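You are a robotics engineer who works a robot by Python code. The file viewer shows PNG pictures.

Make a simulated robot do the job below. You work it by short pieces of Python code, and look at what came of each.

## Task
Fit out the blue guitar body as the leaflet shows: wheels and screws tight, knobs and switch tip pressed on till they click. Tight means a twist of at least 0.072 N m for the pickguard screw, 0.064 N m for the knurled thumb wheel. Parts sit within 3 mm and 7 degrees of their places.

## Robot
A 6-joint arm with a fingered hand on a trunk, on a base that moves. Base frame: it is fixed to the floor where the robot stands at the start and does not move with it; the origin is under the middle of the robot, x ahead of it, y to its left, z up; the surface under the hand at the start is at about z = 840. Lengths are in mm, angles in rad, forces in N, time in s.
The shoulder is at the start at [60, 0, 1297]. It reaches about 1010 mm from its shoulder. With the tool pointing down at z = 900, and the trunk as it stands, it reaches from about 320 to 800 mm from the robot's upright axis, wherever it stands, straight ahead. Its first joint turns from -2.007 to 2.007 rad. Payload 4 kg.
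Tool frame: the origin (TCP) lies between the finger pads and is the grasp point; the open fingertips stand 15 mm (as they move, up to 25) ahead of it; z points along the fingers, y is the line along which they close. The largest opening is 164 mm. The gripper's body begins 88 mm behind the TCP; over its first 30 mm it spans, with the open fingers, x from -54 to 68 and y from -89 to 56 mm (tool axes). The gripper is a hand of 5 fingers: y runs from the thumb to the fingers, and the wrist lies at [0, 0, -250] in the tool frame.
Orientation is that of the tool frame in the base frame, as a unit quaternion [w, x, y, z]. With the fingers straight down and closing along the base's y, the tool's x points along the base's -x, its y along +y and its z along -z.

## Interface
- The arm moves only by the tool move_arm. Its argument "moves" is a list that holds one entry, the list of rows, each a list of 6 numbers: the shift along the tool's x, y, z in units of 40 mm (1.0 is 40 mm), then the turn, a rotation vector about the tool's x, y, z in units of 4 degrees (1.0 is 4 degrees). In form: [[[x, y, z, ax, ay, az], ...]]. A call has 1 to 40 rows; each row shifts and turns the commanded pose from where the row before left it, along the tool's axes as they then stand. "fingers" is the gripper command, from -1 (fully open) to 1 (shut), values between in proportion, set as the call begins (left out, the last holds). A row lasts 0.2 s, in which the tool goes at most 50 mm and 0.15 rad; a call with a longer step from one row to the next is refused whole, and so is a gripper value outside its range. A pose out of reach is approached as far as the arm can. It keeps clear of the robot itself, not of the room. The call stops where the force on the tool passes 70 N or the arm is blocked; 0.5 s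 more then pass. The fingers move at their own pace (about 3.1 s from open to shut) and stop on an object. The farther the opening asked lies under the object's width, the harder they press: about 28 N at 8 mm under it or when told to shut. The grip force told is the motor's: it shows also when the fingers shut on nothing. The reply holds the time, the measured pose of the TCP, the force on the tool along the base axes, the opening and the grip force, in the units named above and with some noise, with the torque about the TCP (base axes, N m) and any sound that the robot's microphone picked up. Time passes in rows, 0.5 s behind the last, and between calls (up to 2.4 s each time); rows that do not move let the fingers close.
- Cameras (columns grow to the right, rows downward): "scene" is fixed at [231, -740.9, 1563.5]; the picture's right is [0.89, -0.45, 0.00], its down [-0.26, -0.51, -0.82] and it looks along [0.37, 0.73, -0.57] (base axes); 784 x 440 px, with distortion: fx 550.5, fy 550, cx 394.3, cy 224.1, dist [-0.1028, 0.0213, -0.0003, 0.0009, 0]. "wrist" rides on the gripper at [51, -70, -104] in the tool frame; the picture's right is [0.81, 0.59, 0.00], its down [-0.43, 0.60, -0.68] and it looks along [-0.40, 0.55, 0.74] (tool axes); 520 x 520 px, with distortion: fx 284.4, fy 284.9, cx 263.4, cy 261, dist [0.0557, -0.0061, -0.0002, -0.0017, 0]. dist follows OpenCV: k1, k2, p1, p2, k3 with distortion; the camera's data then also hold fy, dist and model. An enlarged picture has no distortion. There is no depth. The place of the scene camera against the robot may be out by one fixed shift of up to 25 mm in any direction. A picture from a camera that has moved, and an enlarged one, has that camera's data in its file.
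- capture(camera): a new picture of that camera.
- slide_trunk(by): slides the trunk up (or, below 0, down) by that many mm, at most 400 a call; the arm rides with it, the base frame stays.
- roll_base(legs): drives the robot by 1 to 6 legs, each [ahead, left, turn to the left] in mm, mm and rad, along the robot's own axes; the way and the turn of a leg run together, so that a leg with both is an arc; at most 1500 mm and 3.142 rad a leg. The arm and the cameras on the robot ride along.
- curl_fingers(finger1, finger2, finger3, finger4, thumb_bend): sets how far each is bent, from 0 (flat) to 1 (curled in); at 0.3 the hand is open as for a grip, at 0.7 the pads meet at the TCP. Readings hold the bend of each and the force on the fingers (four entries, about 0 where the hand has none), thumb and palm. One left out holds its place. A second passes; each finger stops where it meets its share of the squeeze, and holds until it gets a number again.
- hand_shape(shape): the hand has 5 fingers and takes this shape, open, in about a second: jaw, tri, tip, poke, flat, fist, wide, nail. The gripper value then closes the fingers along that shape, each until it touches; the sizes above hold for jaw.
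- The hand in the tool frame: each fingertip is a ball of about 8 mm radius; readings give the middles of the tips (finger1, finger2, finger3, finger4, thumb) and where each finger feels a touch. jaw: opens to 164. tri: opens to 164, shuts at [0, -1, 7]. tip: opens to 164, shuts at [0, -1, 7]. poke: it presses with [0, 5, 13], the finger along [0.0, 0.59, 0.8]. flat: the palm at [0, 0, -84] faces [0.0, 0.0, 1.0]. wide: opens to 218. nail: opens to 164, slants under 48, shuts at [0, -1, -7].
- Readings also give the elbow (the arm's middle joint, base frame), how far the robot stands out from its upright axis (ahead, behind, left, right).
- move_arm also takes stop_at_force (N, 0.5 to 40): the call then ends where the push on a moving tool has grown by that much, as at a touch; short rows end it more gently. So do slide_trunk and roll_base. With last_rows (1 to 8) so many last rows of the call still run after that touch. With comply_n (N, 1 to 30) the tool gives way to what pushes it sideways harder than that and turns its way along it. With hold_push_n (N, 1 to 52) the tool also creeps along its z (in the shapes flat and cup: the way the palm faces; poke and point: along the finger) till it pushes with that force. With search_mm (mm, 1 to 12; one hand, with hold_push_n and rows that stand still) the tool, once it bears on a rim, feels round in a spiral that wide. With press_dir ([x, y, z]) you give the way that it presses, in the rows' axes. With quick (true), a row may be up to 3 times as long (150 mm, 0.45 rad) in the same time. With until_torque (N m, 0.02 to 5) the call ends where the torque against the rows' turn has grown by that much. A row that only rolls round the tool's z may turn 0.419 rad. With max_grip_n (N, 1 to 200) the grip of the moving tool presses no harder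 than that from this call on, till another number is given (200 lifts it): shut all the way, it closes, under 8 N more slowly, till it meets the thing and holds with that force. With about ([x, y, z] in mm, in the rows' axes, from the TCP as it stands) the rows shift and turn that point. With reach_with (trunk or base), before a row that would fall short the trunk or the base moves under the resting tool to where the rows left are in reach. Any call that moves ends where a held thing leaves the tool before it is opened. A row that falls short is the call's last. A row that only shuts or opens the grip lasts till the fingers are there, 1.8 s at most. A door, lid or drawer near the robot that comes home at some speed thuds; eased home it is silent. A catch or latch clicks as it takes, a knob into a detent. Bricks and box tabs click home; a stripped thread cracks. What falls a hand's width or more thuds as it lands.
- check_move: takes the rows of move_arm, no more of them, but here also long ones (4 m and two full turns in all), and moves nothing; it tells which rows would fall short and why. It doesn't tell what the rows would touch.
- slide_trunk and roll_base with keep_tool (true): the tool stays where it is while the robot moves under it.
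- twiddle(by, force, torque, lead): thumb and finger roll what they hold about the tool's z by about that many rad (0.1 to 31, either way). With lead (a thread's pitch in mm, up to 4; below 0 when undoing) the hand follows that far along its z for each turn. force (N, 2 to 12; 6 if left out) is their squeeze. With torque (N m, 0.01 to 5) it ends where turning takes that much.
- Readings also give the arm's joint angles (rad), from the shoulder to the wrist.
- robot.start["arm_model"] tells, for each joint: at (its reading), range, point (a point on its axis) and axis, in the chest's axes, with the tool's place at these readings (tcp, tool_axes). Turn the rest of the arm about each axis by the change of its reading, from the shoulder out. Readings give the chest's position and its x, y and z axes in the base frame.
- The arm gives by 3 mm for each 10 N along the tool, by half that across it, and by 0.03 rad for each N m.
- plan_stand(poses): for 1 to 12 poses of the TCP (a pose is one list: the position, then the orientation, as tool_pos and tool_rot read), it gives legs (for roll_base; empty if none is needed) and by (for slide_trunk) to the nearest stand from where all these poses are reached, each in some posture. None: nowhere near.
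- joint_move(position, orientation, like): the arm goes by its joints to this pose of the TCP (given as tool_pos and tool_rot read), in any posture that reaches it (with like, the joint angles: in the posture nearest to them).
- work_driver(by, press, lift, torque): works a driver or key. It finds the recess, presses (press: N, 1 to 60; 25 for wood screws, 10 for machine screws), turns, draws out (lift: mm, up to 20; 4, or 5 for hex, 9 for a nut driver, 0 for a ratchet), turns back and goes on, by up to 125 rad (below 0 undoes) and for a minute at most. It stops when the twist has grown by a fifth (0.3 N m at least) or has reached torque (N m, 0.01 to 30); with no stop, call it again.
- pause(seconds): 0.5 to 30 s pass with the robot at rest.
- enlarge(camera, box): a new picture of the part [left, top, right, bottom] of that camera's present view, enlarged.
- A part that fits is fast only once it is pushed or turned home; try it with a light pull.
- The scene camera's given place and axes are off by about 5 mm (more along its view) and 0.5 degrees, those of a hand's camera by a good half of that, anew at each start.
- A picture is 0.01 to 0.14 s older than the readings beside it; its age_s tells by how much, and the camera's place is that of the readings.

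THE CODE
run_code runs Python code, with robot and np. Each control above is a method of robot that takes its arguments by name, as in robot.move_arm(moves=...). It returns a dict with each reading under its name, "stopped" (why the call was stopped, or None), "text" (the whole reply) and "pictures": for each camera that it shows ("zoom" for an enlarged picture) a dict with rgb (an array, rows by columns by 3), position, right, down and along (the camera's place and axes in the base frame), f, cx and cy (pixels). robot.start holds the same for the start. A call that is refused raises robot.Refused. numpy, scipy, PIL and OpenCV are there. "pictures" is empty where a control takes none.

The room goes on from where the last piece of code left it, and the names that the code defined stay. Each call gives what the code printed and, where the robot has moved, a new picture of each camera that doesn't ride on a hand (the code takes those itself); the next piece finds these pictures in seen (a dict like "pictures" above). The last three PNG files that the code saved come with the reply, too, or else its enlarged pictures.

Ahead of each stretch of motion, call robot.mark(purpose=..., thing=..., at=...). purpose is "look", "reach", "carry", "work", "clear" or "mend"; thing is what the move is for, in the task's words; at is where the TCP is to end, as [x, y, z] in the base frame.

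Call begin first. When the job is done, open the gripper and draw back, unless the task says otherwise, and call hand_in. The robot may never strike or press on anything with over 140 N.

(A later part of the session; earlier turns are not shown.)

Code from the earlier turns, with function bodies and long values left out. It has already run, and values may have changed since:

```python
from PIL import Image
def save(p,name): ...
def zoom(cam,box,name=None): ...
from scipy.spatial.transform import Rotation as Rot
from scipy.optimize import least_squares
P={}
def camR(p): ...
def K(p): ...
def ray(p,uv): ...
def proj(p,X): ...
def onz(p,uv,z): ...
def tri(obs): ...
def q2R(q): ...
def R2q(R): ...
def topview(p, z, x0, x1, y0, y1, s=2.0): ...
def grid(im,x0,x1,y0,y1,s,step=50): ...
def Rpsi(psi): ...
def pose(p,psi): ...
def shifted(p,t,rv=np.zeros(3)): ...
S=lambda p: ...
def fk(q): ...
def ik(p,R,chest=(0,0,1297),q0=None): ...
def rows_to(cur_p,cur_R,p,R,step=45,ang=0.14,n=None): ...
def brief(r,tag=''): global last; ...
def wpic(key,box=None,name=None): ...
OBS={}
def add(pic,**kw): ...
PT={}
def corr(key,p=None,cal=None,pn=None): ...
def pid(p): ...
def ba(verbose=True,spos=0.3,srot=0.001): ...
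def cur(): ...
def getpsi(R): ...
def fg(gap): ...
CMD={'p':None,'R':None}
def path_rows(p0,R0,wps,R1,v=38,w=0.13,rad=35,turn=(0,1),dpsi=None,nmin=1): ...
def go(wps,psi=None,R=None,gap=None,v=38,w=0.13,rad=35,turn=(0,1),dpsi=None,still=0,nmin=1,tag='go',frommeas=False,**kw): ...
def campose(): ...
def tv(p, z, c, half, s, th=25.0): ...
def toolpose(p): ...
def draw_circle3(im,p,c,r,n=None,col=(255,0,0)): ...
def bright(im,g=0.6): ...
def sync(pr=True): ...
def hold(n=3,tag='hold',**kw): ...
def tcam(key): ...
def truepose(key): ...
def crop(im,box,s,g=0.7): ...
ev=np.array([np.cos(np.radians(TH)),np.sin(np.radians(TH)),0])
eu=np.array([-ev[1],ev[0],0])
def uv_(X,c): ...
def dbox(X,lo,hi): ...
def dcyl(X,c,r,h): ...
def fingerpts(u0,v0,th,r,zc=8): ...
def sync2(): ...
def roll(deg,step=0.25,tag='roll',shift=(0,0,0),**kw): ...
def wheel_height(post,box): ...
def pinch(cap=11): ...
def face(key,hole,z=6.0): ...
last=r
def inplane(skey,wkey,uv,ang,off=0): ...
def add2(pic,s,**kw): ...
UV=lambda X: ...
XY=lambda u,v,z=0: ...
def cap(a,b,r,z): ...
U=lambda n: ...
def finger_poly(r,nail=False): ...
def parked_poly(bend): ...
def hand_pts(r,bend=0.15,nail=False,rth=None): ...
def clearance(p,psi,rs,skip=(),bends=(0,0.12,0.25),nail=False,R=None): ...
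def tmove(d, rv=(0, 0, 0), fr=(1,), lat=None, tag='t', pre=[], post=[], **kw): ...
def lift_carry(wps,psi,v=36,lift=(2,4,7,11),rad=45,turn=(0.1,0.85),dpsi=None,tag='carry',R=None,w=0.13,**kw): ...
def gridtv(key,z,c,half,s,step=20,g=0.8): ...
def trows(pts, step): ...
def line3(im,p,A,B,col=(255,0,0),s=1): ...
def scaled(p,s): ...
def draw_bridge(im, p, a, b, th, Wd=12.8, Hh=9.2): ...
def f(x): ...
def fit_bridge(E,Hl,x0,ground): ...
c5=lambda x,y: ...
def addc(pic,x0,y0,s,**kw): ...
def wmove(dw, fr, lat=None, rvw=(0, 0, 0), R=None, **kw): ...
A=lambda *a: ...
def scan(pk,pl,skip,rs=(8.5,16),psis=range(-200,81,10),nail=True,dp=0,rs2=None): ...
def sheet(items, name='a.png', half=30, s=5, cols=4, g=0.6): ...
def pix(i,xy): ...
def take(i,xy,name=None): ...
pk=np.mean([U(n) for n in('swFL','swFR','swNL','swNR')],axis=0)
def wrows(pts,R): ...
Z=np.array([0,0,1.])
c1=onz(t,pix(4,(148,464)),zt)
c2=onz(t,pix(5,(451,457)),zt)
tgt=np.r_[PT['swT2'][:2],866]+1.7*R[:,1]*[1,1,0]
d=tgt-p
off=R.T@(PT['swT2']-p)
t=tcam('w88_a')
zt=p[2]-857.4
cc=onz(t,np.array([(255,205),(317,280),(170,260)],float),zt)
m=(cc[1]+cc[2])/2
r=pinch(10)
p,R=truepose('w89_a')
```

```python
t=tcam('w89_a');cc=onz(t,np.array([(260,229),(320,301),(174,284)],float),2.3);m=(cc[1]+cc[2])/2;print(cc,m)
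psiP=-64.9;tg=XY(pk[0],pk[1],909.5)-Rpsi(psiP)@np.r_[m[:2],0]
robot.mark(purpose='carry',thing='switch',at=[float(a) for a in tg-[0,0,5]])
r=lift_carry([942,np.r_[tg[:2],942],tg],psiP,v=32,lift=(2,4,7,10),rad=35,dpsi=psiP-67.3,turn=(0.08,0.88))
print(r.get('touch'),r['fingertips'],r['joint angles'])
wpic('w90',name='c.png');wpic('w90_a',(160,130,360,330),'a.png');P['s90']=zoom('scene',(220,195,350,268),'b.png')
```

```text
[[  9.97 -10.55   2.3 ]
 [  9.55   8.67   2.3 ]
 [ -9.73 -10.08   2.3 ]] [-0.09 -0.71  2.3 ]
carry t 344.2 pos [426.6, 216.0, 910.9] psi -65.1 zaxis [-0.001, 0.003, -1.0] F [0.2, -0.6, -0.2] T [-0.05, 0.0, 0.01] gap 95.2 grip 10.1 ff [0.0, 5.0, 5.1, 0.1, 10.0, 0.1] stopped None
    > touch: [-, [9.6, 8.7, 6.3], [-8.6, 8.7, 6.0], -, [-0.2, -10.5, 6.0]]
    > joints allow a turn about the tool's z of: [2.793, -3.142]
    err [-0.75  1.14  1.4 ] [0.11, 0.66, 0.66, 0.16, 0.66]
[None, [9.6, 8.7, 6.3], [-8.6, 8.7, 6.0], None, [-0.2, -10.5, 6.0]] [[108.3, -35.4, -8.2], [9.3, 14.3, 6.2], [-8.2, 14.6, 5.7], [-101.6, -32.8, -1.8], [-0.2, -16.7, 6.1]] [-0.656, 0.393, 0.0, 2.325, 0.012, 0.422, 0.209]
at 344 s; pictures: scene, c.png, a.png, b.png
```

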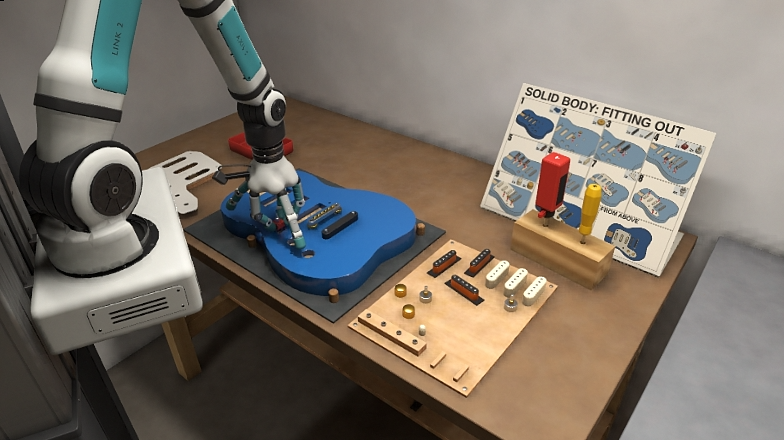

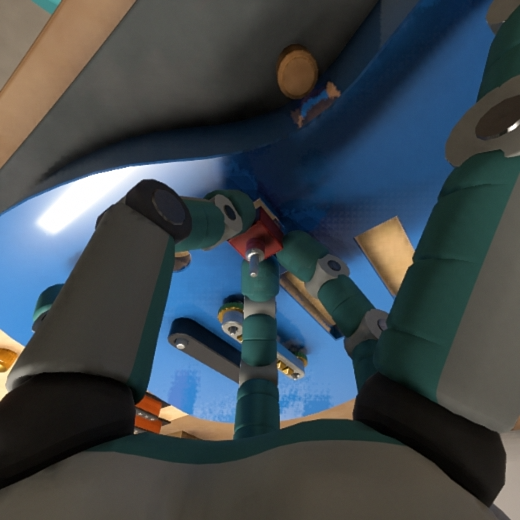

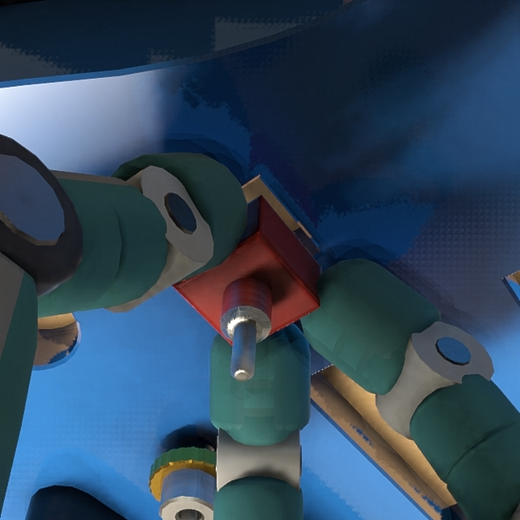

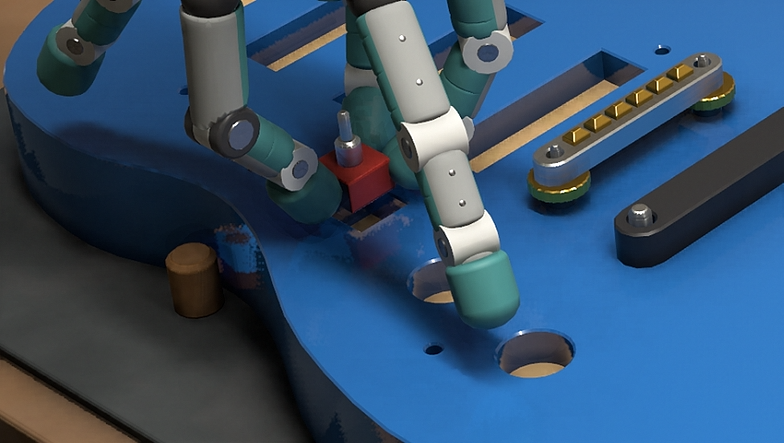

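```python
wpic('w90_b',(215,180,302,267))
sheet([('w90_b','swNL'),('w90_b','swFL'),('w90','studN'),('w90','postF'),('w90_a','k3NL'),('w90_a','potA'),('w90_a',(243,375)),('s90',(344,113)),('s90','swNR'),('s90','swFR'),('s90',(352,179)),('s90',(386,157))],g=0.55)
Image.fromarray(np.hstack([crop(P['w90_b']['rgb'],(0,0,520,520),1.5,0.5),crop(P['s90']['rgb'],(305,105,435,261),5,0.55)])).save('b.png')
```

```text
0 w90_b swNL cross at [150, 150]
1 w90_b swFL cross at [453, 150]
2 w90 studN cross at [754, 154]
3 w90 postF cross at [1053, 154]
4 w90_a k3NL cross at [150, 452]
5 w90_a potA cross at [400, 450]
6 w90_a (243, 375) cross at [752, 452]
7 s90 (344, 113) cross at [1052, 452]
8 s90 swNR cross at [152, 750]
9 s90 swFR cross at [450, 753]
10 s90 (352, 179) cross at [752, 752]
11 s90 (386, 157) cross at [1052, 752]
at 344 s; pictures: a.png, b.png
```

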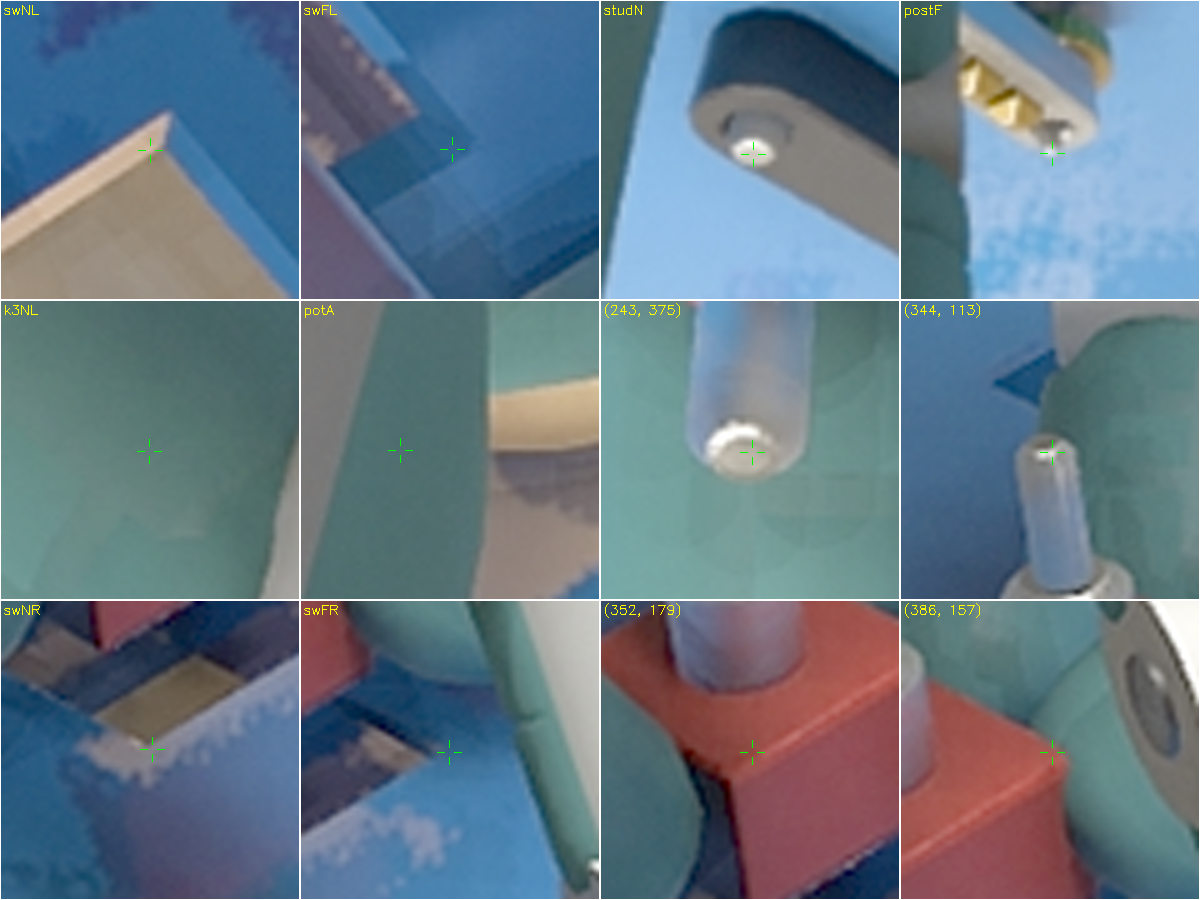

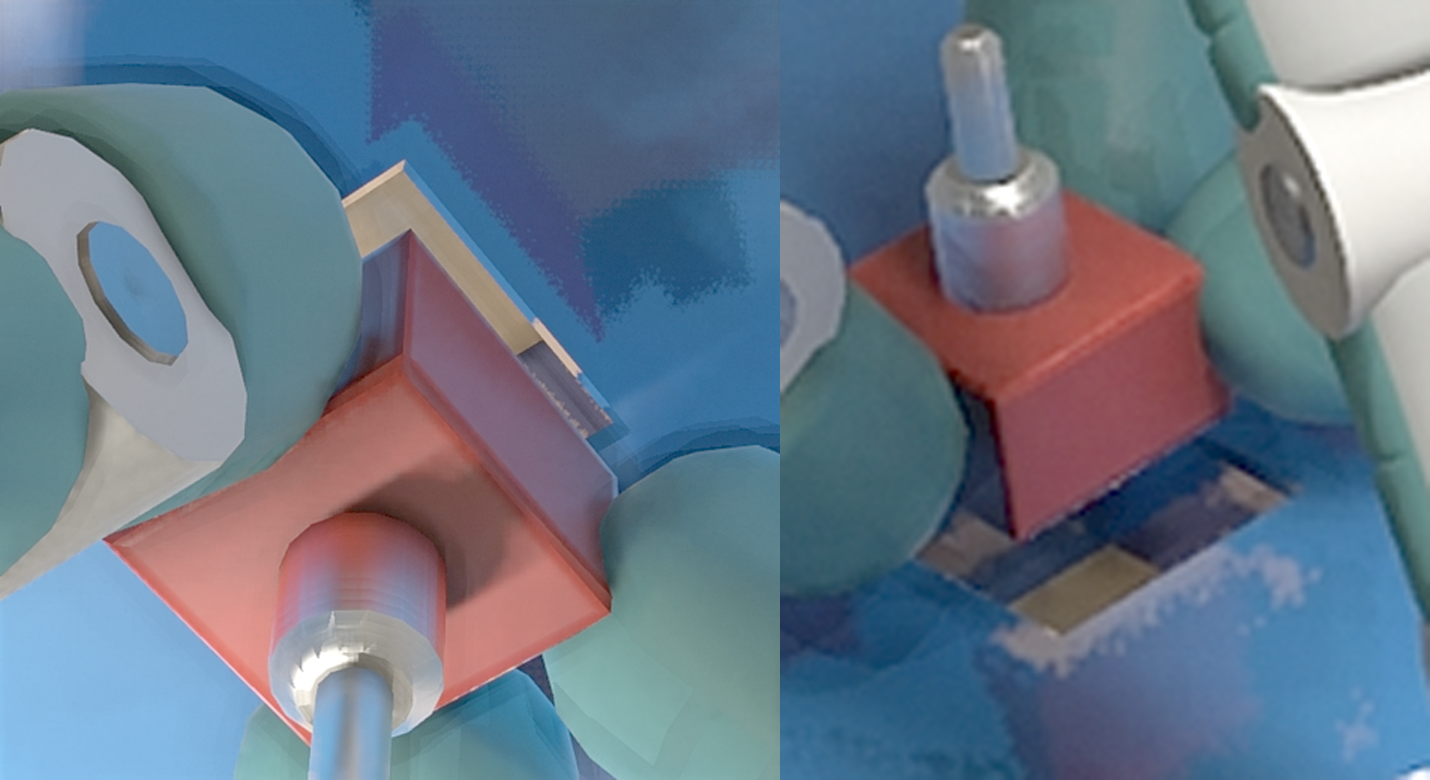

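```python
take(0,(171,110));take(1,(474,138));take(2,(752,152));take(3,(1050,153));take(6,(742,457),'swT3');take(7,(1044,445),'swT3');take(10,(732,781),'bxNR')
add2('w90_b',1.5,bxNR=(104,541))
ba(verbose=False,spos=0.8,srot=0.003)
p,R=truepose('w90_b');print(UV(p),getpsi(R),R[:,2]);print(U('swT3'),U('bxNR'),R.T@(PT['swT3']-p),R.T@(PT['bxNR']-p))
pk=np.mean([U(n) for n in('swFL','swFR','swNL','swNR')],axis=0);print(pk,[U(n) for n in('swFL','swFR','swNL','swNR')])
c=corr('w90_b');f=lambda xy:(np.array(xy,float)+.5)/1.5-.5
for ztop in(p[2]-2.0,p[2]-2.6):
    T=[UV(onz(c,f(xy),ztop)) for xy in((405,362),(611,606),(104,541))];B=[UV(onz(c,f(xy),ztop-12.4)) for xy in((410,229),(616,481))]
    print(ztop,T,(T[1]+T[2])/2,B)
cs_=corr('s90');print([UV(onz(cs_,np.array([305,105])+(np.array(xy)-[780,0]+.5)/5-.5,z)) for xy,z in(((1016,541),p[2]-15),((1232,407),p[2]-15),((997,397),p[2]-2.3),((1204,271),p[2]-2.3),((848,270),p[2]-2.3))])
```

```text
wrist [ 3.31 -0.47  1.24] [ 0.17 -0.27 -0.2 ] sd [0.25 0.57 0.7 ] [0.07 0.08 0.07]
scene [ -0.91   9.82 -20.78] [0.31 0.23 0.51] cost 91.96477367217453 1030
  off w3_b p1b [-3.57  1.2 ]
[ 14.57 476.89 909.09] -64.9767006416744 [ 0.  0. -1.]
[ 14.58 475.14 929.15] [  5.09 466.17 908.07] [  0.07  -1.73 -20.07] [ -9.5  -10.72   0.97]
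[ 13.28 477.37 888.8 ] [array([ 24.51, 488.54, 888.86]), array([  2.2 , 488.65, 888.77]), array([ 24.4 , 466.18, 888.73]), array([  2.02, 466.12, 888.85])]
907.0858648146587 [array([ 24.09, 466.95, 907.09]), array([ 23.71, 486.15, 907.09]), array([  4.49, 466.73, 907.09])] [ 14.1  476.44 907.09] [array([ 24.23, 466.98, 894.69]), array([ 23.93, 487.45, 894.69])]
906.4858648146587 [array([ 23.84, 467.27, 906.49]), array([ 23.46, 486.59, 906.49]), array([  4.13, 467.05, 906.49])] [ 13.8  476.82 906.49] [array([ 24.01, 467.28, 894.09]), array([ 23.7 , 487.84, 894.09])]
[array([  7.62, 467.34, 894.09]), array([  8.13, 487.64, 894.09]), array([  6.72, 466.94, 906.79]), array([  7.13, 486.17, 906.79]), array([ 26.71, 470.97, 906.79])]
at 344 s; pictures: none, as the robot has not moved
```

```python
d=XY(-1.2,0.7,0);d[2]=-4.3
r=wmove(d,fr=(0.3,0.4,0.3),lat=(1,),rvw=(0,0,0.6),R=R,stop_at_force=2.5,tag='mouth')
wpic('w91_b',(215,180,302,267));wpic('w91');P['s91']=zoom('scene',(220,195,350,268));print(UV(truepose('w91')[0]),r.get('touch'))
Image.fromarray(np.hstack([crop(P['w91_b']['rgb'],(0,0,520,520),1.5,0.5),crop(P['s91']['rgb'],(305,105,435,261),5,0.55)])).save('b.png')
```

```text
mouth t 345.2 pos [428.9, 215.1, 907.5] psi -64.5 zaxis [-0.003, 0.002, -1.0] F [0.1, 0.0, 0.2] T [0.01, 0.02, 0.01] gap 95.2 grip 9.8 ff [0.1, 5.0, 5.1, 0.1, 10.1, 0.0] stopped None
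    > touch: [-, [10.2, 8.6, 5.2], [-9.3, 8.6, 6.3], -, [0.2, -10.8, 5.8]]
    > joints allow a turn about the tool's z of: [2.793, -3.142]
[ 13.37 478.14 904.86] [None, [10.2, 8.6, 5.2], [-9.3, 8.6, 6.3], None, [0.2, -10.8, 5.8]]
at 345 s; pictures: scene, b.png
```

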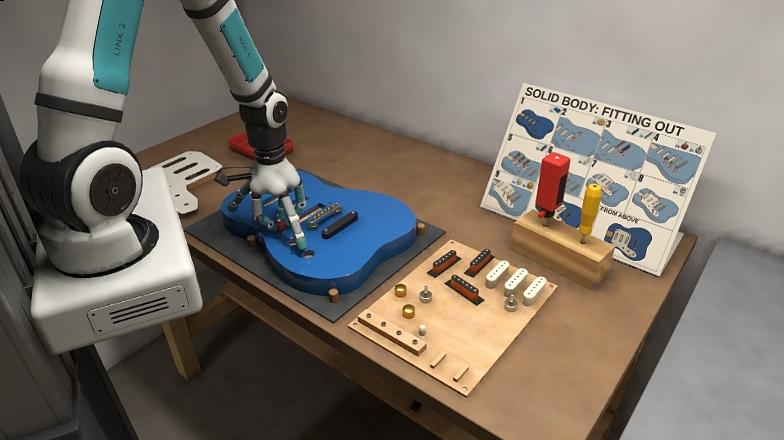

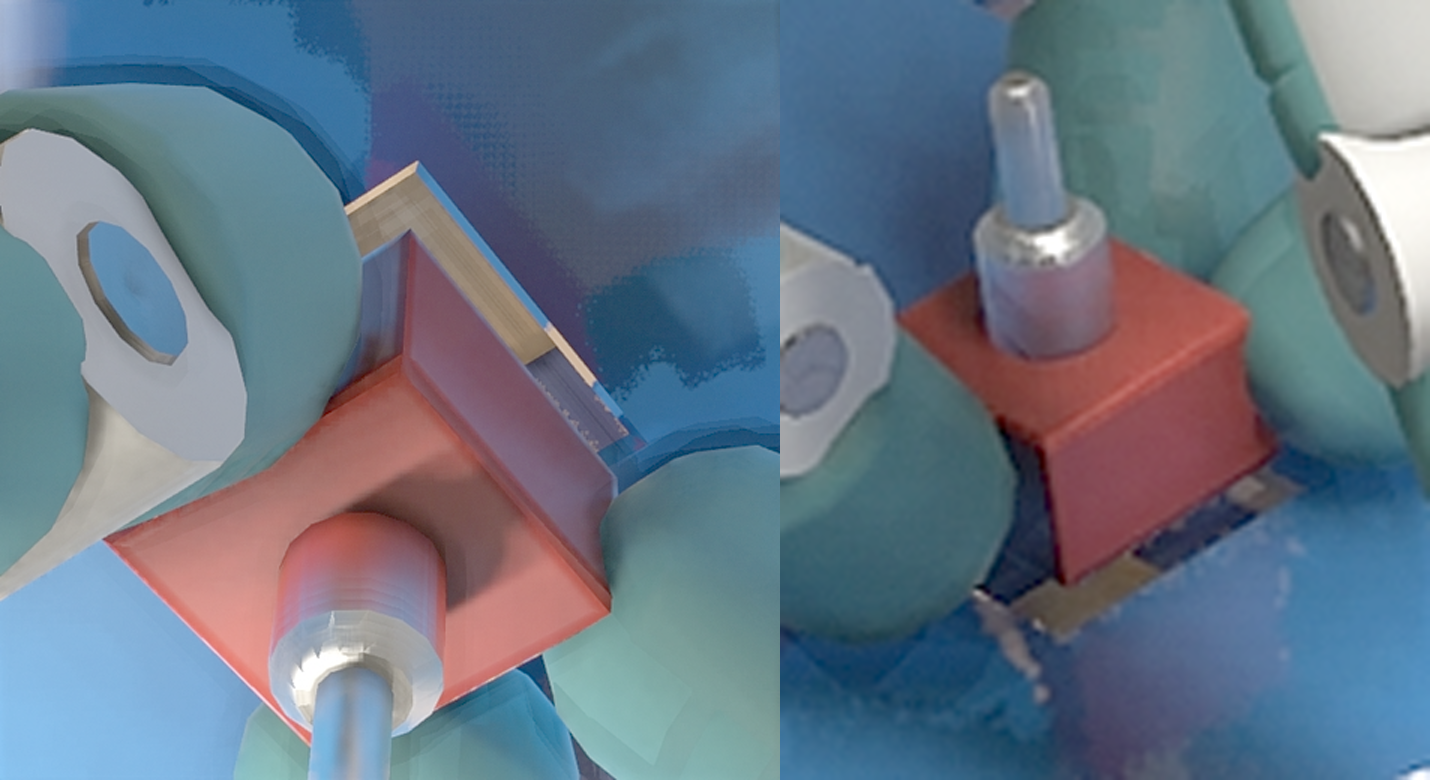

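```python
add2('w91_b',1.5,swNL=(417,160),swFL=(647,443))
ba(verbose=False,spos=0.8,srot=0.003)
cw=corr('w91_b');cs_=corr('s91')
fs=lambda xy:np.array([305,105])+(np.array(xy,float)-[780,0]+.5)/5-.5
print('pocket in scene',proj(cs_,PT['swNR'])-fs((1057,637)),proj(cs_,PT['swFR'])-fs((1298,493)),'wrist',proj(cw,PT['swNL'])-f((417,160)),proj(cw,PT['swFL'])-f((647,443)))
ds=((proj(cs_,PT['swNR'])-fs((1057,637)))+(proj(cs_,PT['swFR'])-fs((1298,493))))/2
def boxpt(x,su,sv,top):
    a=np.radians(x[3]);du,dv=su*x[4],sv*x[4];uu=du*np.cos(a)+dv*np.sin(a);vv=dv*np.cos(a)-du*np.sin(a)
    return XY(x[0]+uu,x[1]+vv,x[2]+(12.4 if top else 0))+(np.r_[x[5:7],0] if top else 0)
ob=[(cw,f((411,229)),1,-1,0,3),(cw,f((617,481)),1,1,0,3),(cw,f((405,362)),1,-1,1,3),(cw,f((611,606)),1,1,1,3),(cw,f((104,541)),-1,-1,1,3),
    (cs_,fs((1066,586))+ds,-1,-1,0,1),(cs_,fs((1279,451))+ds,-1,1,0,1),(cs_,fs((1045,441))+ds,-1,-1,1,1),(cs_,fs((1250,318))+ds,-1,1,1,1),(cs_,fs((898,318))+ds,1,-1,1,1)]
s=least_squares(lambda x:np.concatenate([(proj(c,boxpt(x,a,b,t))-uv)/w for c,uv,a,b,t,w in ob]+[x[5:7]/0.5]),[13.3,477.3,891,0,10,0,0]);print(s.x,np.round(s.fun,1));print(pk)
```

```text
wrist [ 3.3  -0.44  1.22] [ 0.17 -0.27 -0.2 ] sd [0.25 0.57 0.7 ] [0.07 0.08 0.07]
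scene [ -0.93   9.77 -20.69] [0.31 0.23 0.51] cost 92.61795329575365 1040
  off w3_b p1b [-3.57  1.2 ]
pocket in scene [1.87 0.56] [ 2.22 -0.05] wrist [0.24 0.38] [-0.31 -0.35]
[ 13.   478.25 891.25  -0.14   9.56  -0.01  -0.46] [ 1.4  2.1 -1.1 -1.3  0.1  2.4  0.7  2.   1.4  1.5  0.1  0.  -0.9  2.2  0.1  0.3  1.   0.2 -7.5  5.4 -0.  -0.9]
[ 13.28 477.37 888.8 ]
at 345 s; pictures: none, as the robot has not moved
```

```python
ob=ob[:-1]
s=least_squares(lambda x:np.concatenate([(proj(c,boxpt(x,a,b,t))-uv)/w for c,uv,a,b,t,w in ob]+[x[5:7]/0.5]),[13.3,477.3,891,0,10,0,0]);print(s.x,np.round(s.fun,1))
d=XY(0.7*(pk[0]-s.x[0]),0.7*(pk[1]-s.x[1]),0);d[2]=-4.2;print(d)
r=wmove(d,fr=(0.25,0.3,0.25,0.2),lat=(1,),R=R,stop_at_force=3,tag='mouth')
wpic('w92_b',(215,180,302,267));P['s92']=zoom('scene',(220,195,350,268));print(UV(truepose('w92_b')[0]),r.get('touch'))
Image.fromarray(np.hstack([crop(P['w92_b']['rgb'],(0,0,520,520),1.5,0.5),crop(P['s92']['rgb'],(305,105,435,261),5,0.55)])).save('b.png')
```

```text
[ 12.98 478.11 891.48   0.4    9.73  -0.42  -0.37] [ 0.5  1.3 -0.4 -1.3 -0.8  0.1  1.6  0.7 -0.3  0.7  0.1  0.1 -0.6  1.6 -1.1  0.5  0.2 -0.2 -0.8 -0.7]
[-0.56 -0.03 -4.2 ]
mouth t 346.3 pos [426.8, 215.6, 904.3] psi -64.5 zaxis [-0.003, 0.002, -1.0] F [-0.8, 0.7, -0.4] T [-0.03, -0.02, 0.0] gap 95.2 grip 9.9 ff [0.0, 5.2, 5.2, 0.0, 10.3, 0.0] stopped stopped in row 3: the force on the tool changed by as much as was asked; the commanded pose now lies on the row's line, as far along as the tool got
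    > touch: [-, [10.1, 9.1, 5.4], [-9.4, 9.7, 5.7], -, [0.6, -11.2, 7.2]]
    > joints allow a turn about the tool's z of: [2.793, -3.142]
    > stopped in row 3: the force on the tool changed by as much as was asked; the commanded pose now lies on the row's line, as far along as the tool got
[ 13.97 479.24 903.67] [None, [10.1, 9.1, 5.4], [-9.4, 9.7, 5.7], None, [0.6, -11.2, 7.2]]
at 346 s; pictures: scene, b.png
```

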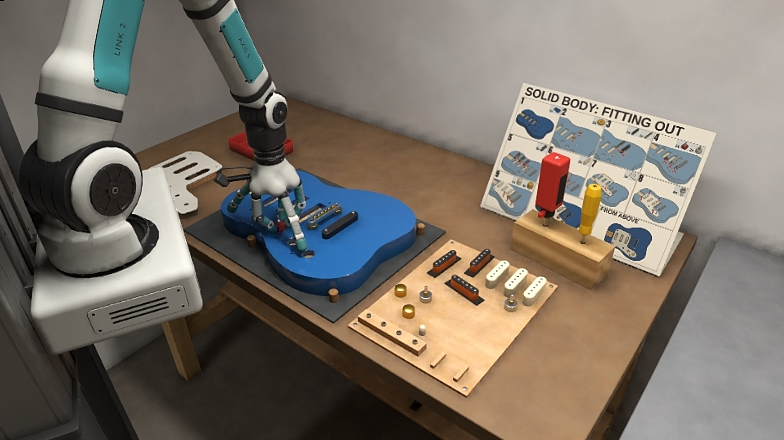

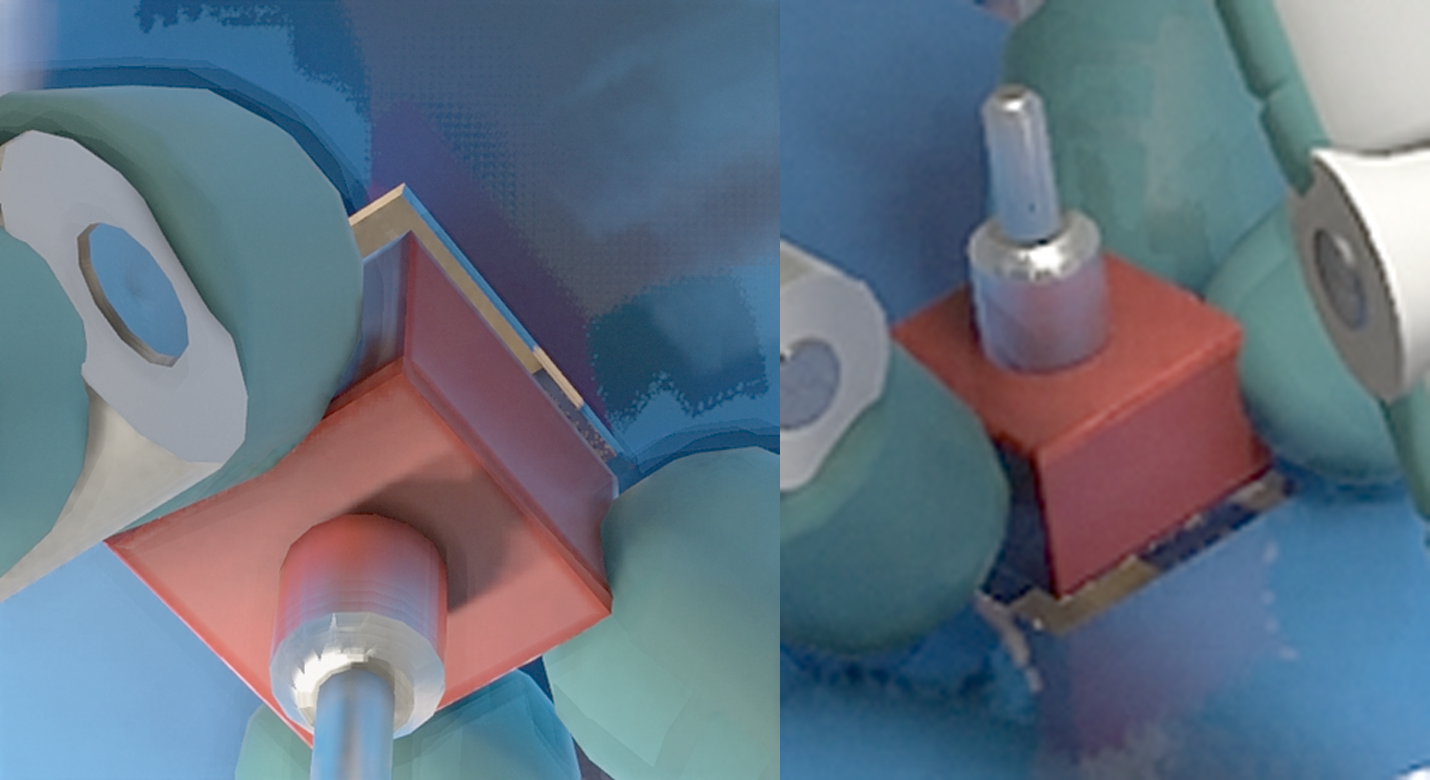

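```python
add2('w92_b',1.5,swNL=(404,182),swFL=(638,466))
ba(verbose=False,spos=0.8,srot=0.003)
cw=corr('w92_b');cs_=corr('s92')
ob=[(cw,f((411,232)),1,-1,0,3),(cw,f((616,482)),1,1,0,3),(cw,f((405,364)),1,-1,1,3),(cw,f((611,608)),1,1,1,3),(cw,f((106,543)),-1,-1,1,3),
    (cs_,fs((1058,600))+ds,-1,-1,0,1),(cs_,fs((1271,464))+ds,-1,1,0,1),(cs_,fs((1036,455))+ds,-1,-1,1,1),(cs_,fs((1241,332))+ds,-1,1,1,1)]
s=least_squares(lambda x:np.concatenate([(proj(c,boxpt(x,a,b,t))-uv)/w for c,uv,a,b,t,w in ob]+[x[5:7]/0.5]),[13.3,477.3,891,0,10,0,0]);print(s.x,np.round(s.fun,1),pk)
print(proj(cw,PT['swNL'])-f((404,182)),proj(cw,PT['swFL'])-f((638,466)))
```

```text
wrist [ 3.3  -0.44  1.21] [ 0.17 -0.27 -0.2 ] sd [0.25 0.57 0.7 ] [0.07 0.08 0.07]
scene [ -0.93   9.76 -20.65] [0.31 0.23 0.51] cost 93.60193893832776 1050
  off w3_b p1b [-3.56  1.2 ]
[ 13.83 478.09 890.1    0.14   9.66  -0.43  -0.34] [ 0.6  1.  -0.5 -1.3 -0.6  0.1  1.4  0.6 -0.5  0.3  0.3 -0.3 -0.5  1.7 -0.8  0.1  0.4 -0.4 -0.9 -0.7] [ 13.28 477.37 888.8 ]
[0.27 0.3 ] [-0.4  -0.42]
at 346 s; pictures: none, as the robot has not moved
```

```python
d=XY(-0.4,-0.5,0);d[2]=-0.7
r=wmove(d,fr=(1,),R=R,tag='trim')
r=hold(2,gap=25,max_grip_n=200,tag='open')
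wpic('w93_b',(215,180,302,267));P['s93']=zoom('scene',(220,195,350,268));print(r['fingertips'])
Image.fromarray(np.hstack([crop(P['w93_b']['rgb'],(0,0,520,520),1.5,0.5),crop(P['s93']['rgb'],(305,105,435,261),5,0.55)])).save('b.png')
```

```text
trim t 346.7 pos [426.7, 215.7, 905.1] psi -64.5 zaxis [-0.002, 0.004, -1.0] F [0.2, 0.5, 1.8] T [-0.01, 0.0, -0.01] gap 95.3 grip 11.5 ff [0.1, 5.3, 5.7, 0.0, 12.3, 0.1] stopped None
    > touch: [-, [10.5, 8.9, 5.5], [-9.6, 8.4, 6.8], -, [-0.2, -11.5, 7.0]]
    > joints allow a turn about the tool's z of: [2.793, -3.142]
open t 348.0 pos [426.2, 215.6, 904.8] psi -64.5 zaxis [-0.003, 0.002, -1.0] F [0.1, 0.8, 1.7] T [0.0, 0.01, 0.01] gap 25.7 grip 0.0 ff [0.0, 0.0, 1.0, 0.0, 1.1, 0.1] stopped None
    > mean force: [0.56, 0.18, 2.21]
    > touch: [-, -, [-11.8, 11.4, 14.8], -, [-2.4, -18.1, 13.6]]
    > joints allow a turn about the tool's z of: [2.793, -3.142]
[[108.3, -35.4, -8.2], [10.8, 17.1, 4.7], [-10.0, 17.2, 5.6], [-101.9, -33.0, -3.5], [-0.1, -18.7, 5.8]]
at 348 s; pictures: scene, b.png
```

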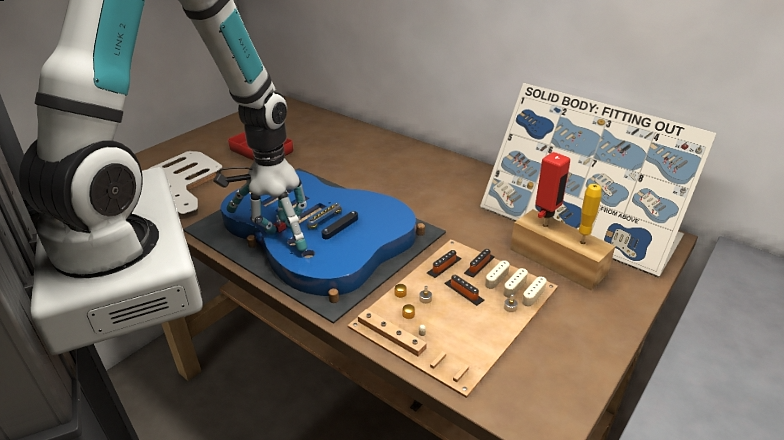

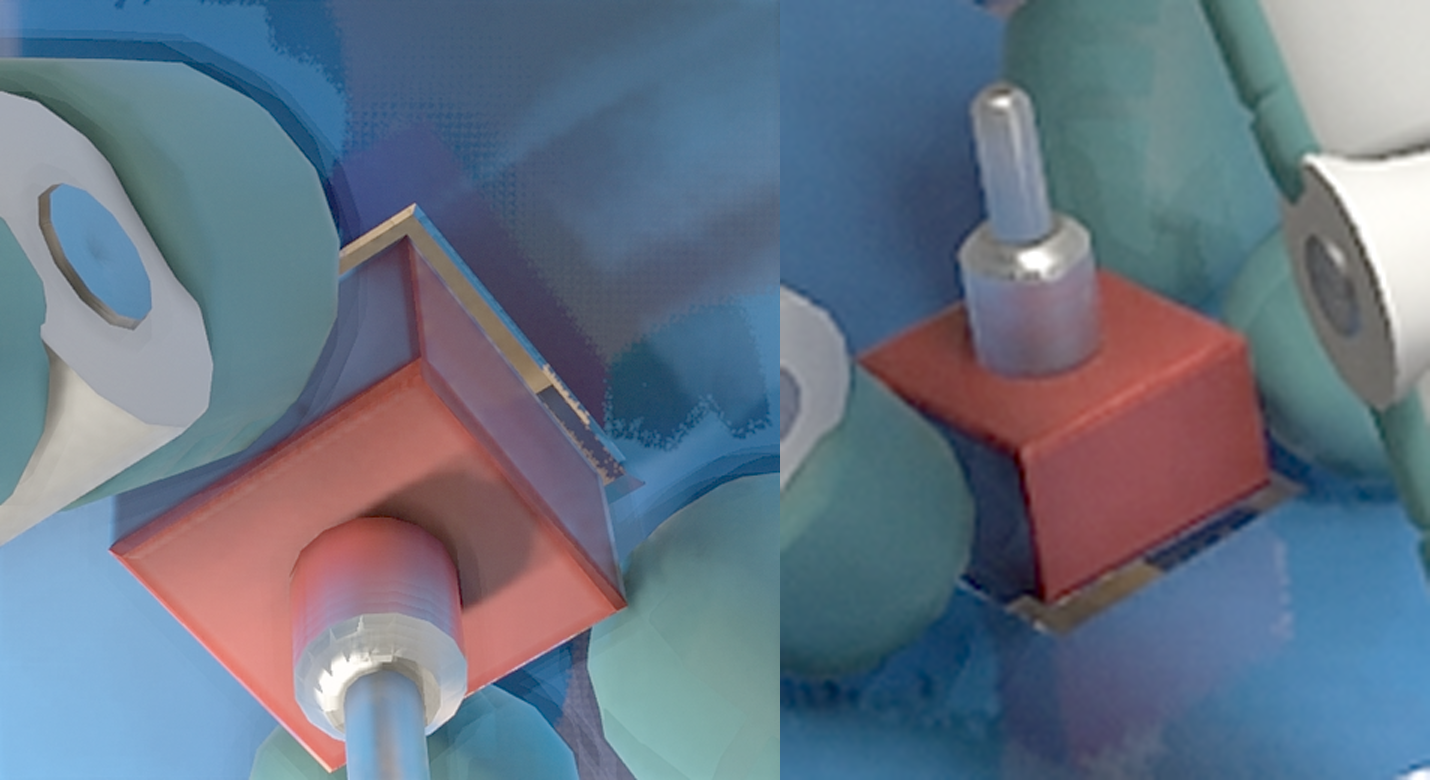

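```python
add2('w93_b',1.5,swNL=(414,204),swFL=(645,483))
ba(verbose=False,spos=0.8,srot=0.003)
cw=corr('w93_b');cs_=corr('s93')
print(proj(cw,PT['swNL'])-f((414,204)),proj(cw,PT['swFL'])-f((645,483)))
Bt=np.array([eu,ev,[0,0,1.]],dtype=object) if False else None
EU=np.r_[eu[:2],0];EV=np.r_[ev[:2],0]
def box6(x,su,sv,h): return XY(x[0],x[1],x[2])+Rot.from_rotvec(np.radians(x[3]*EU+x[4]*EV+x[5]*Z)).apply(su*x[6]*EU+sv*x[6]*EV+h*Z)
ob=[(cw,f((409,232)),1,-1,0,3),(cw,f((603,482)),1,1,0,3),(cw,f((424,358)),1,-1,12.4,3),(cw,f((626,606)),1,1,12.4,3),(cw,f((110,551)),-1,-1,12.4,3),(cw,f((330,771)),-1,1,12.4,3),
    (cs_,fs((1043,606))+ds,-1,-1,0,1),(cs_,fs((1270,481))+ds,-1,1,0,1),(cs_,fs((1023,452))+ds,-1,-1,12.4,1),(cs_,fs((1246,337))+ds,-1,1,12.4,1),(cs_,fs((857,360))+ds,1,-1,12.4,1),(cs_,fs((1002,91))+ds,0,0,33.5,1)]
s=least_squares(lambda x:np.concatenate([(proj(c,box6(x,a,b,t))-uv)/w for c,uv,a,b,t,w in ob]),[13.3,477.3,889,0,0,0,10]);print(s.x,np.round(s.fun,1),pk)
for a,b in((1,-1),(1,1),(-1,1),(-1,-1)): print(a,b,UV(box6(s.x,a,b,0)))
print([U(n) for n in('swNL','swFL','swFR','swNR')])
p,R=truepose('w93_b');print(UV(p),[UV(p+R@np.array(last['fingertips'][i])) for i in(1,2,4)])
```

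```text
wrist [ 3.3  -0.46  1.22] [ 0.17 -0.27 -0.19] sd [0.25 0.56 0.7 ] [0.07 0.08 0.07]
scene [ -0.93   9.79 -20.68] [0.31 0.23 0.5 ] cost 94.46565250612308 1060
  off w3_b p1b [-3.57  1.2 ]
[0.37 0.15] [-0.44 -0.3 ]
[ 13.03 477.09 889.4    1.65  -3.83  -1.83   9.89] [ 0.3  1.  -0.4 -0.9  0.2  1.5  0.3  1.2  0.8  0.4  0.3  0.6  1.   0.7 -0.   1.9 -0.3  0.8 -0.2  0.2 -3.5  1.5 -0.9 -0.4] [ 13.28 477.37 888.8 ]
1 -1 [ 23.22 467.51 889.  ]
1 1 [ 22.57 487.28 888.46]
-1 1 [  2.84 486.66 889.79]
-1 -1 [  3.49 466.9  890.34]
[array([ 24.49, 466.16, 888.75]), array([ 24.61, 488.7 , 888.94]), array([  2.27, 488.7 , 888.82]), array([  2.09, 466.17, 888.9 ])]
[ 14.09 476.95 903.81] [array([ 25.  , 493.98, 899.11]), array([  4.2 , 494.19, 898.14]), array([ 13.9 , 458.24, 898.06])]
at 348 s; pictures: none, as the robot has not moved
```

```python
r=brief(robot.move_arm(moves=[[[0,0,-1.2/40,0,0,0],[0.]*6]],fingers=fg(32)),'open');CMD['p']=None
wpic('w94_b',(215,180,302,267));P['s94']=zoom('scene',(220,195,350,268));print(r['fingertips'])
Image.fromarray(np.hstack([crop(P['w94_b']['rgb'],(0,0,520,520),1.5,0.5),crop(P['s94']['rgb'],(305,105,435,261),5,0.55)])).save('b.png')
```

```text
open t 349.1 pos [427.0, 214.2, 905.4] psi -64.5 zaxis [-0.003, 0.002, -1.0] F [-0.7, -0.9, 0.0] T [-0.01, -0.01, -0.04] gap 32.7 grip 0.1 ff [0.0, 0.2, 0.1, 0.0, 0.0, 0.1] stopped None
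    > joints allow a turn about the tool's z of: [2.793, -3.142]
[[112.0, -36.5, -11.2], [13.4, 18.2, 6.7], [-13.8, 18.5, 6.3], [-113.2, -37.3, -11.1], [-0.4, -24.8, 5.9]]
at 349 s; pictures: scene, b.png
```

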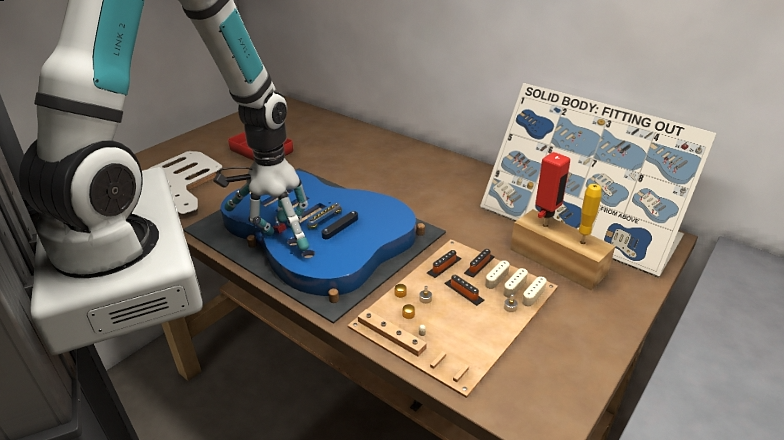

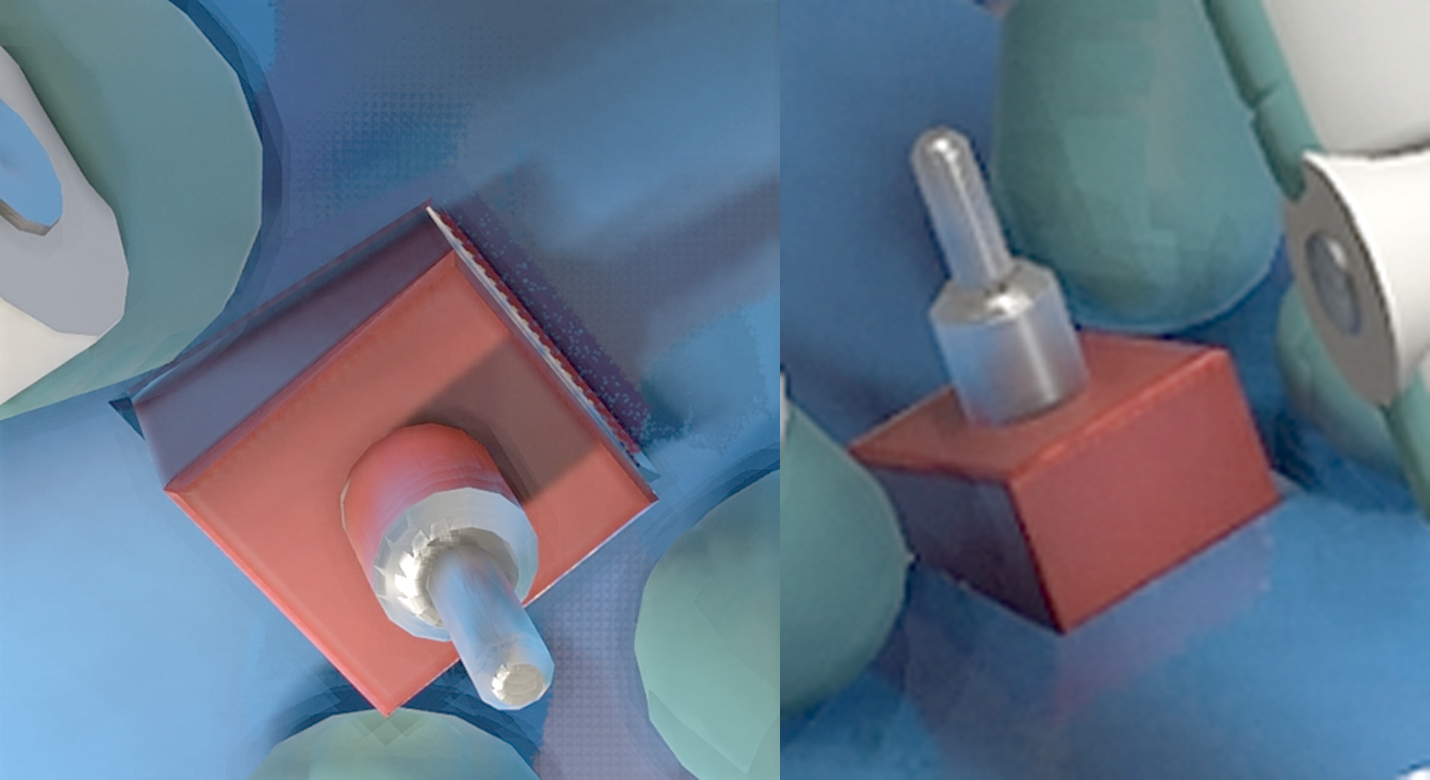

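```python
add2('w94_b',1.5,swNL=(429,200),swNR=(108,402),swFL=(660,477))
ba(verbose=False,spos=0.8,srot=0.003)
cw=corr('w94_b');cs_=corr('s94')
print([proj(cw,PT[n])-OBS[('w94_b',n)] for n in('swNL','swNR','swFL')])
ob=[(cw,f((457,250)),1,-1,12.4,3),(cw,f((659,497)),1,1,12.4,3),(cw,f((164,490)),-1,-1,12.4,3),(cw,f((388,716)),-1,1,12.4,3),(cw,f((135,402)),-1,-1,0,3),(cw,f((519,684)),0,0,33.3,3),
    (cs_,fs((1061,633))+ds,-1,-1,0,1),(cs_,fs((1282,499))+ds,-1,1,0,1),(cs_,fs((1006,479))+ds,-1,-1,12.4,1),(cs_,fs((1227,350))+ds,-1,1,12.4,1),(cs_,fs((848,447))+ds,1,-1,12.4,1),(cs_,fs((936,135))+ds,0,0,33.3,1)]
s=least_squares(lambda x:np.concatenate([(proj(c,box6(x,a,b,t))-uv)/w for c,uv,a,b,t,w in ob]),[13.3,477.3,889,0,0,0,10]);print(s.x,np.round(s.fun,1),pk)
for a,b in((1,-1),(1,1),(-1,1),(-1,-1)): print(a,b,UV(box6(s.x,a,b,0)))
for h in(21.5,28,33.3): print(h,UV(box6(s.x,0,0,h)))
p,R=truepose('w94_b');print(UV(p));xs=s.x.copy()
```

```text
wrist [ 3.29 -0.45  1.21] [ 0.17 -0.27 -0.19] sd [0.25 0.56 0.7 ] [0.07 0.08 0.07]
scene [ -0.93   9.78 -20.66] [0.31 0.23 0.5 ] cost 95.04244760257686 1072
  off w3_b p1b [-3.56  1.2 ]
[array([ 0.44, -0.53]), array([0.04, 0.02]), array([-0.55,  0.54])]
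[ 12.23 477.36 884.85  -0.59 -17.68   0.16   9.87] [-0.2  1.1  0.4  1.5  0.7  0.8  0.2  0.9 -0.1 -0.3  0.8  0.8  1.   1.3 -0.6  1.8  0.1  0.5 -1.2  0.2 -2.4  1.9 -1.6  0.3] [ 13.28 477.37 888.8 ]
1 -1 [ 21.59 467.48 881.76]
1 1 [ 21.67 487.21 881.95]
-1 1 [  2.87 487.23 887.94]
-1 -1 [  2.79 467.5  887.75]
21.5 [ 18.76 477.13 905.33]
28 [ 20.73 477.06 911.52]
33.3 [ 22.34 477.01 916.57]
[ 13.21 476.8  903.7 ]
at 349 s; pictures: none, as the robot has not moved
```

```python
robot.mark(purpose='mend',thing='switch',at=[float(a) for a in XY(12.7,458.8,918.5)])
W=lambda u,v,z:u*EU+v*EV+z*Z
pts=[W(0.5,0,5),W(3,0,11.5),W(6,-4,14.8),W(6.5,-12,14.8),W(6,-18,14.8),W(3.5,-18,14.8),W(1.5,-18,14.8),W(-0.8,-18,14.8)]
r=brief(robot.move_arm(moves=[wrows(pts,R)]),'nudge');CMD['p']=None
wpic('w95_a',(160,130,360,330),'a.png');P['s95']=zoom('scene',(220,195,350,268),'b.png');print(UV(truepose('w95_a')[0]))
```

```text
nudge t 351.2 pos [411.4, 207.3, 920.1] psi -64.5 zaxis [-0.003, 0.002, -1.0] F [0.8, -0.3, -0.1] T [0.01, 0.04, 0.02] gap 33.5 grip 0.1 ff [0.0, 0.0, 0.0, 0.1, 0.0, 0.1] stopped None
    > joints allow a turn about the tool's z of: [2.793, -3.142]
[ 14.1  459.58 918.51]
at 351 s; pictures: scene, a.png, b.png
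```

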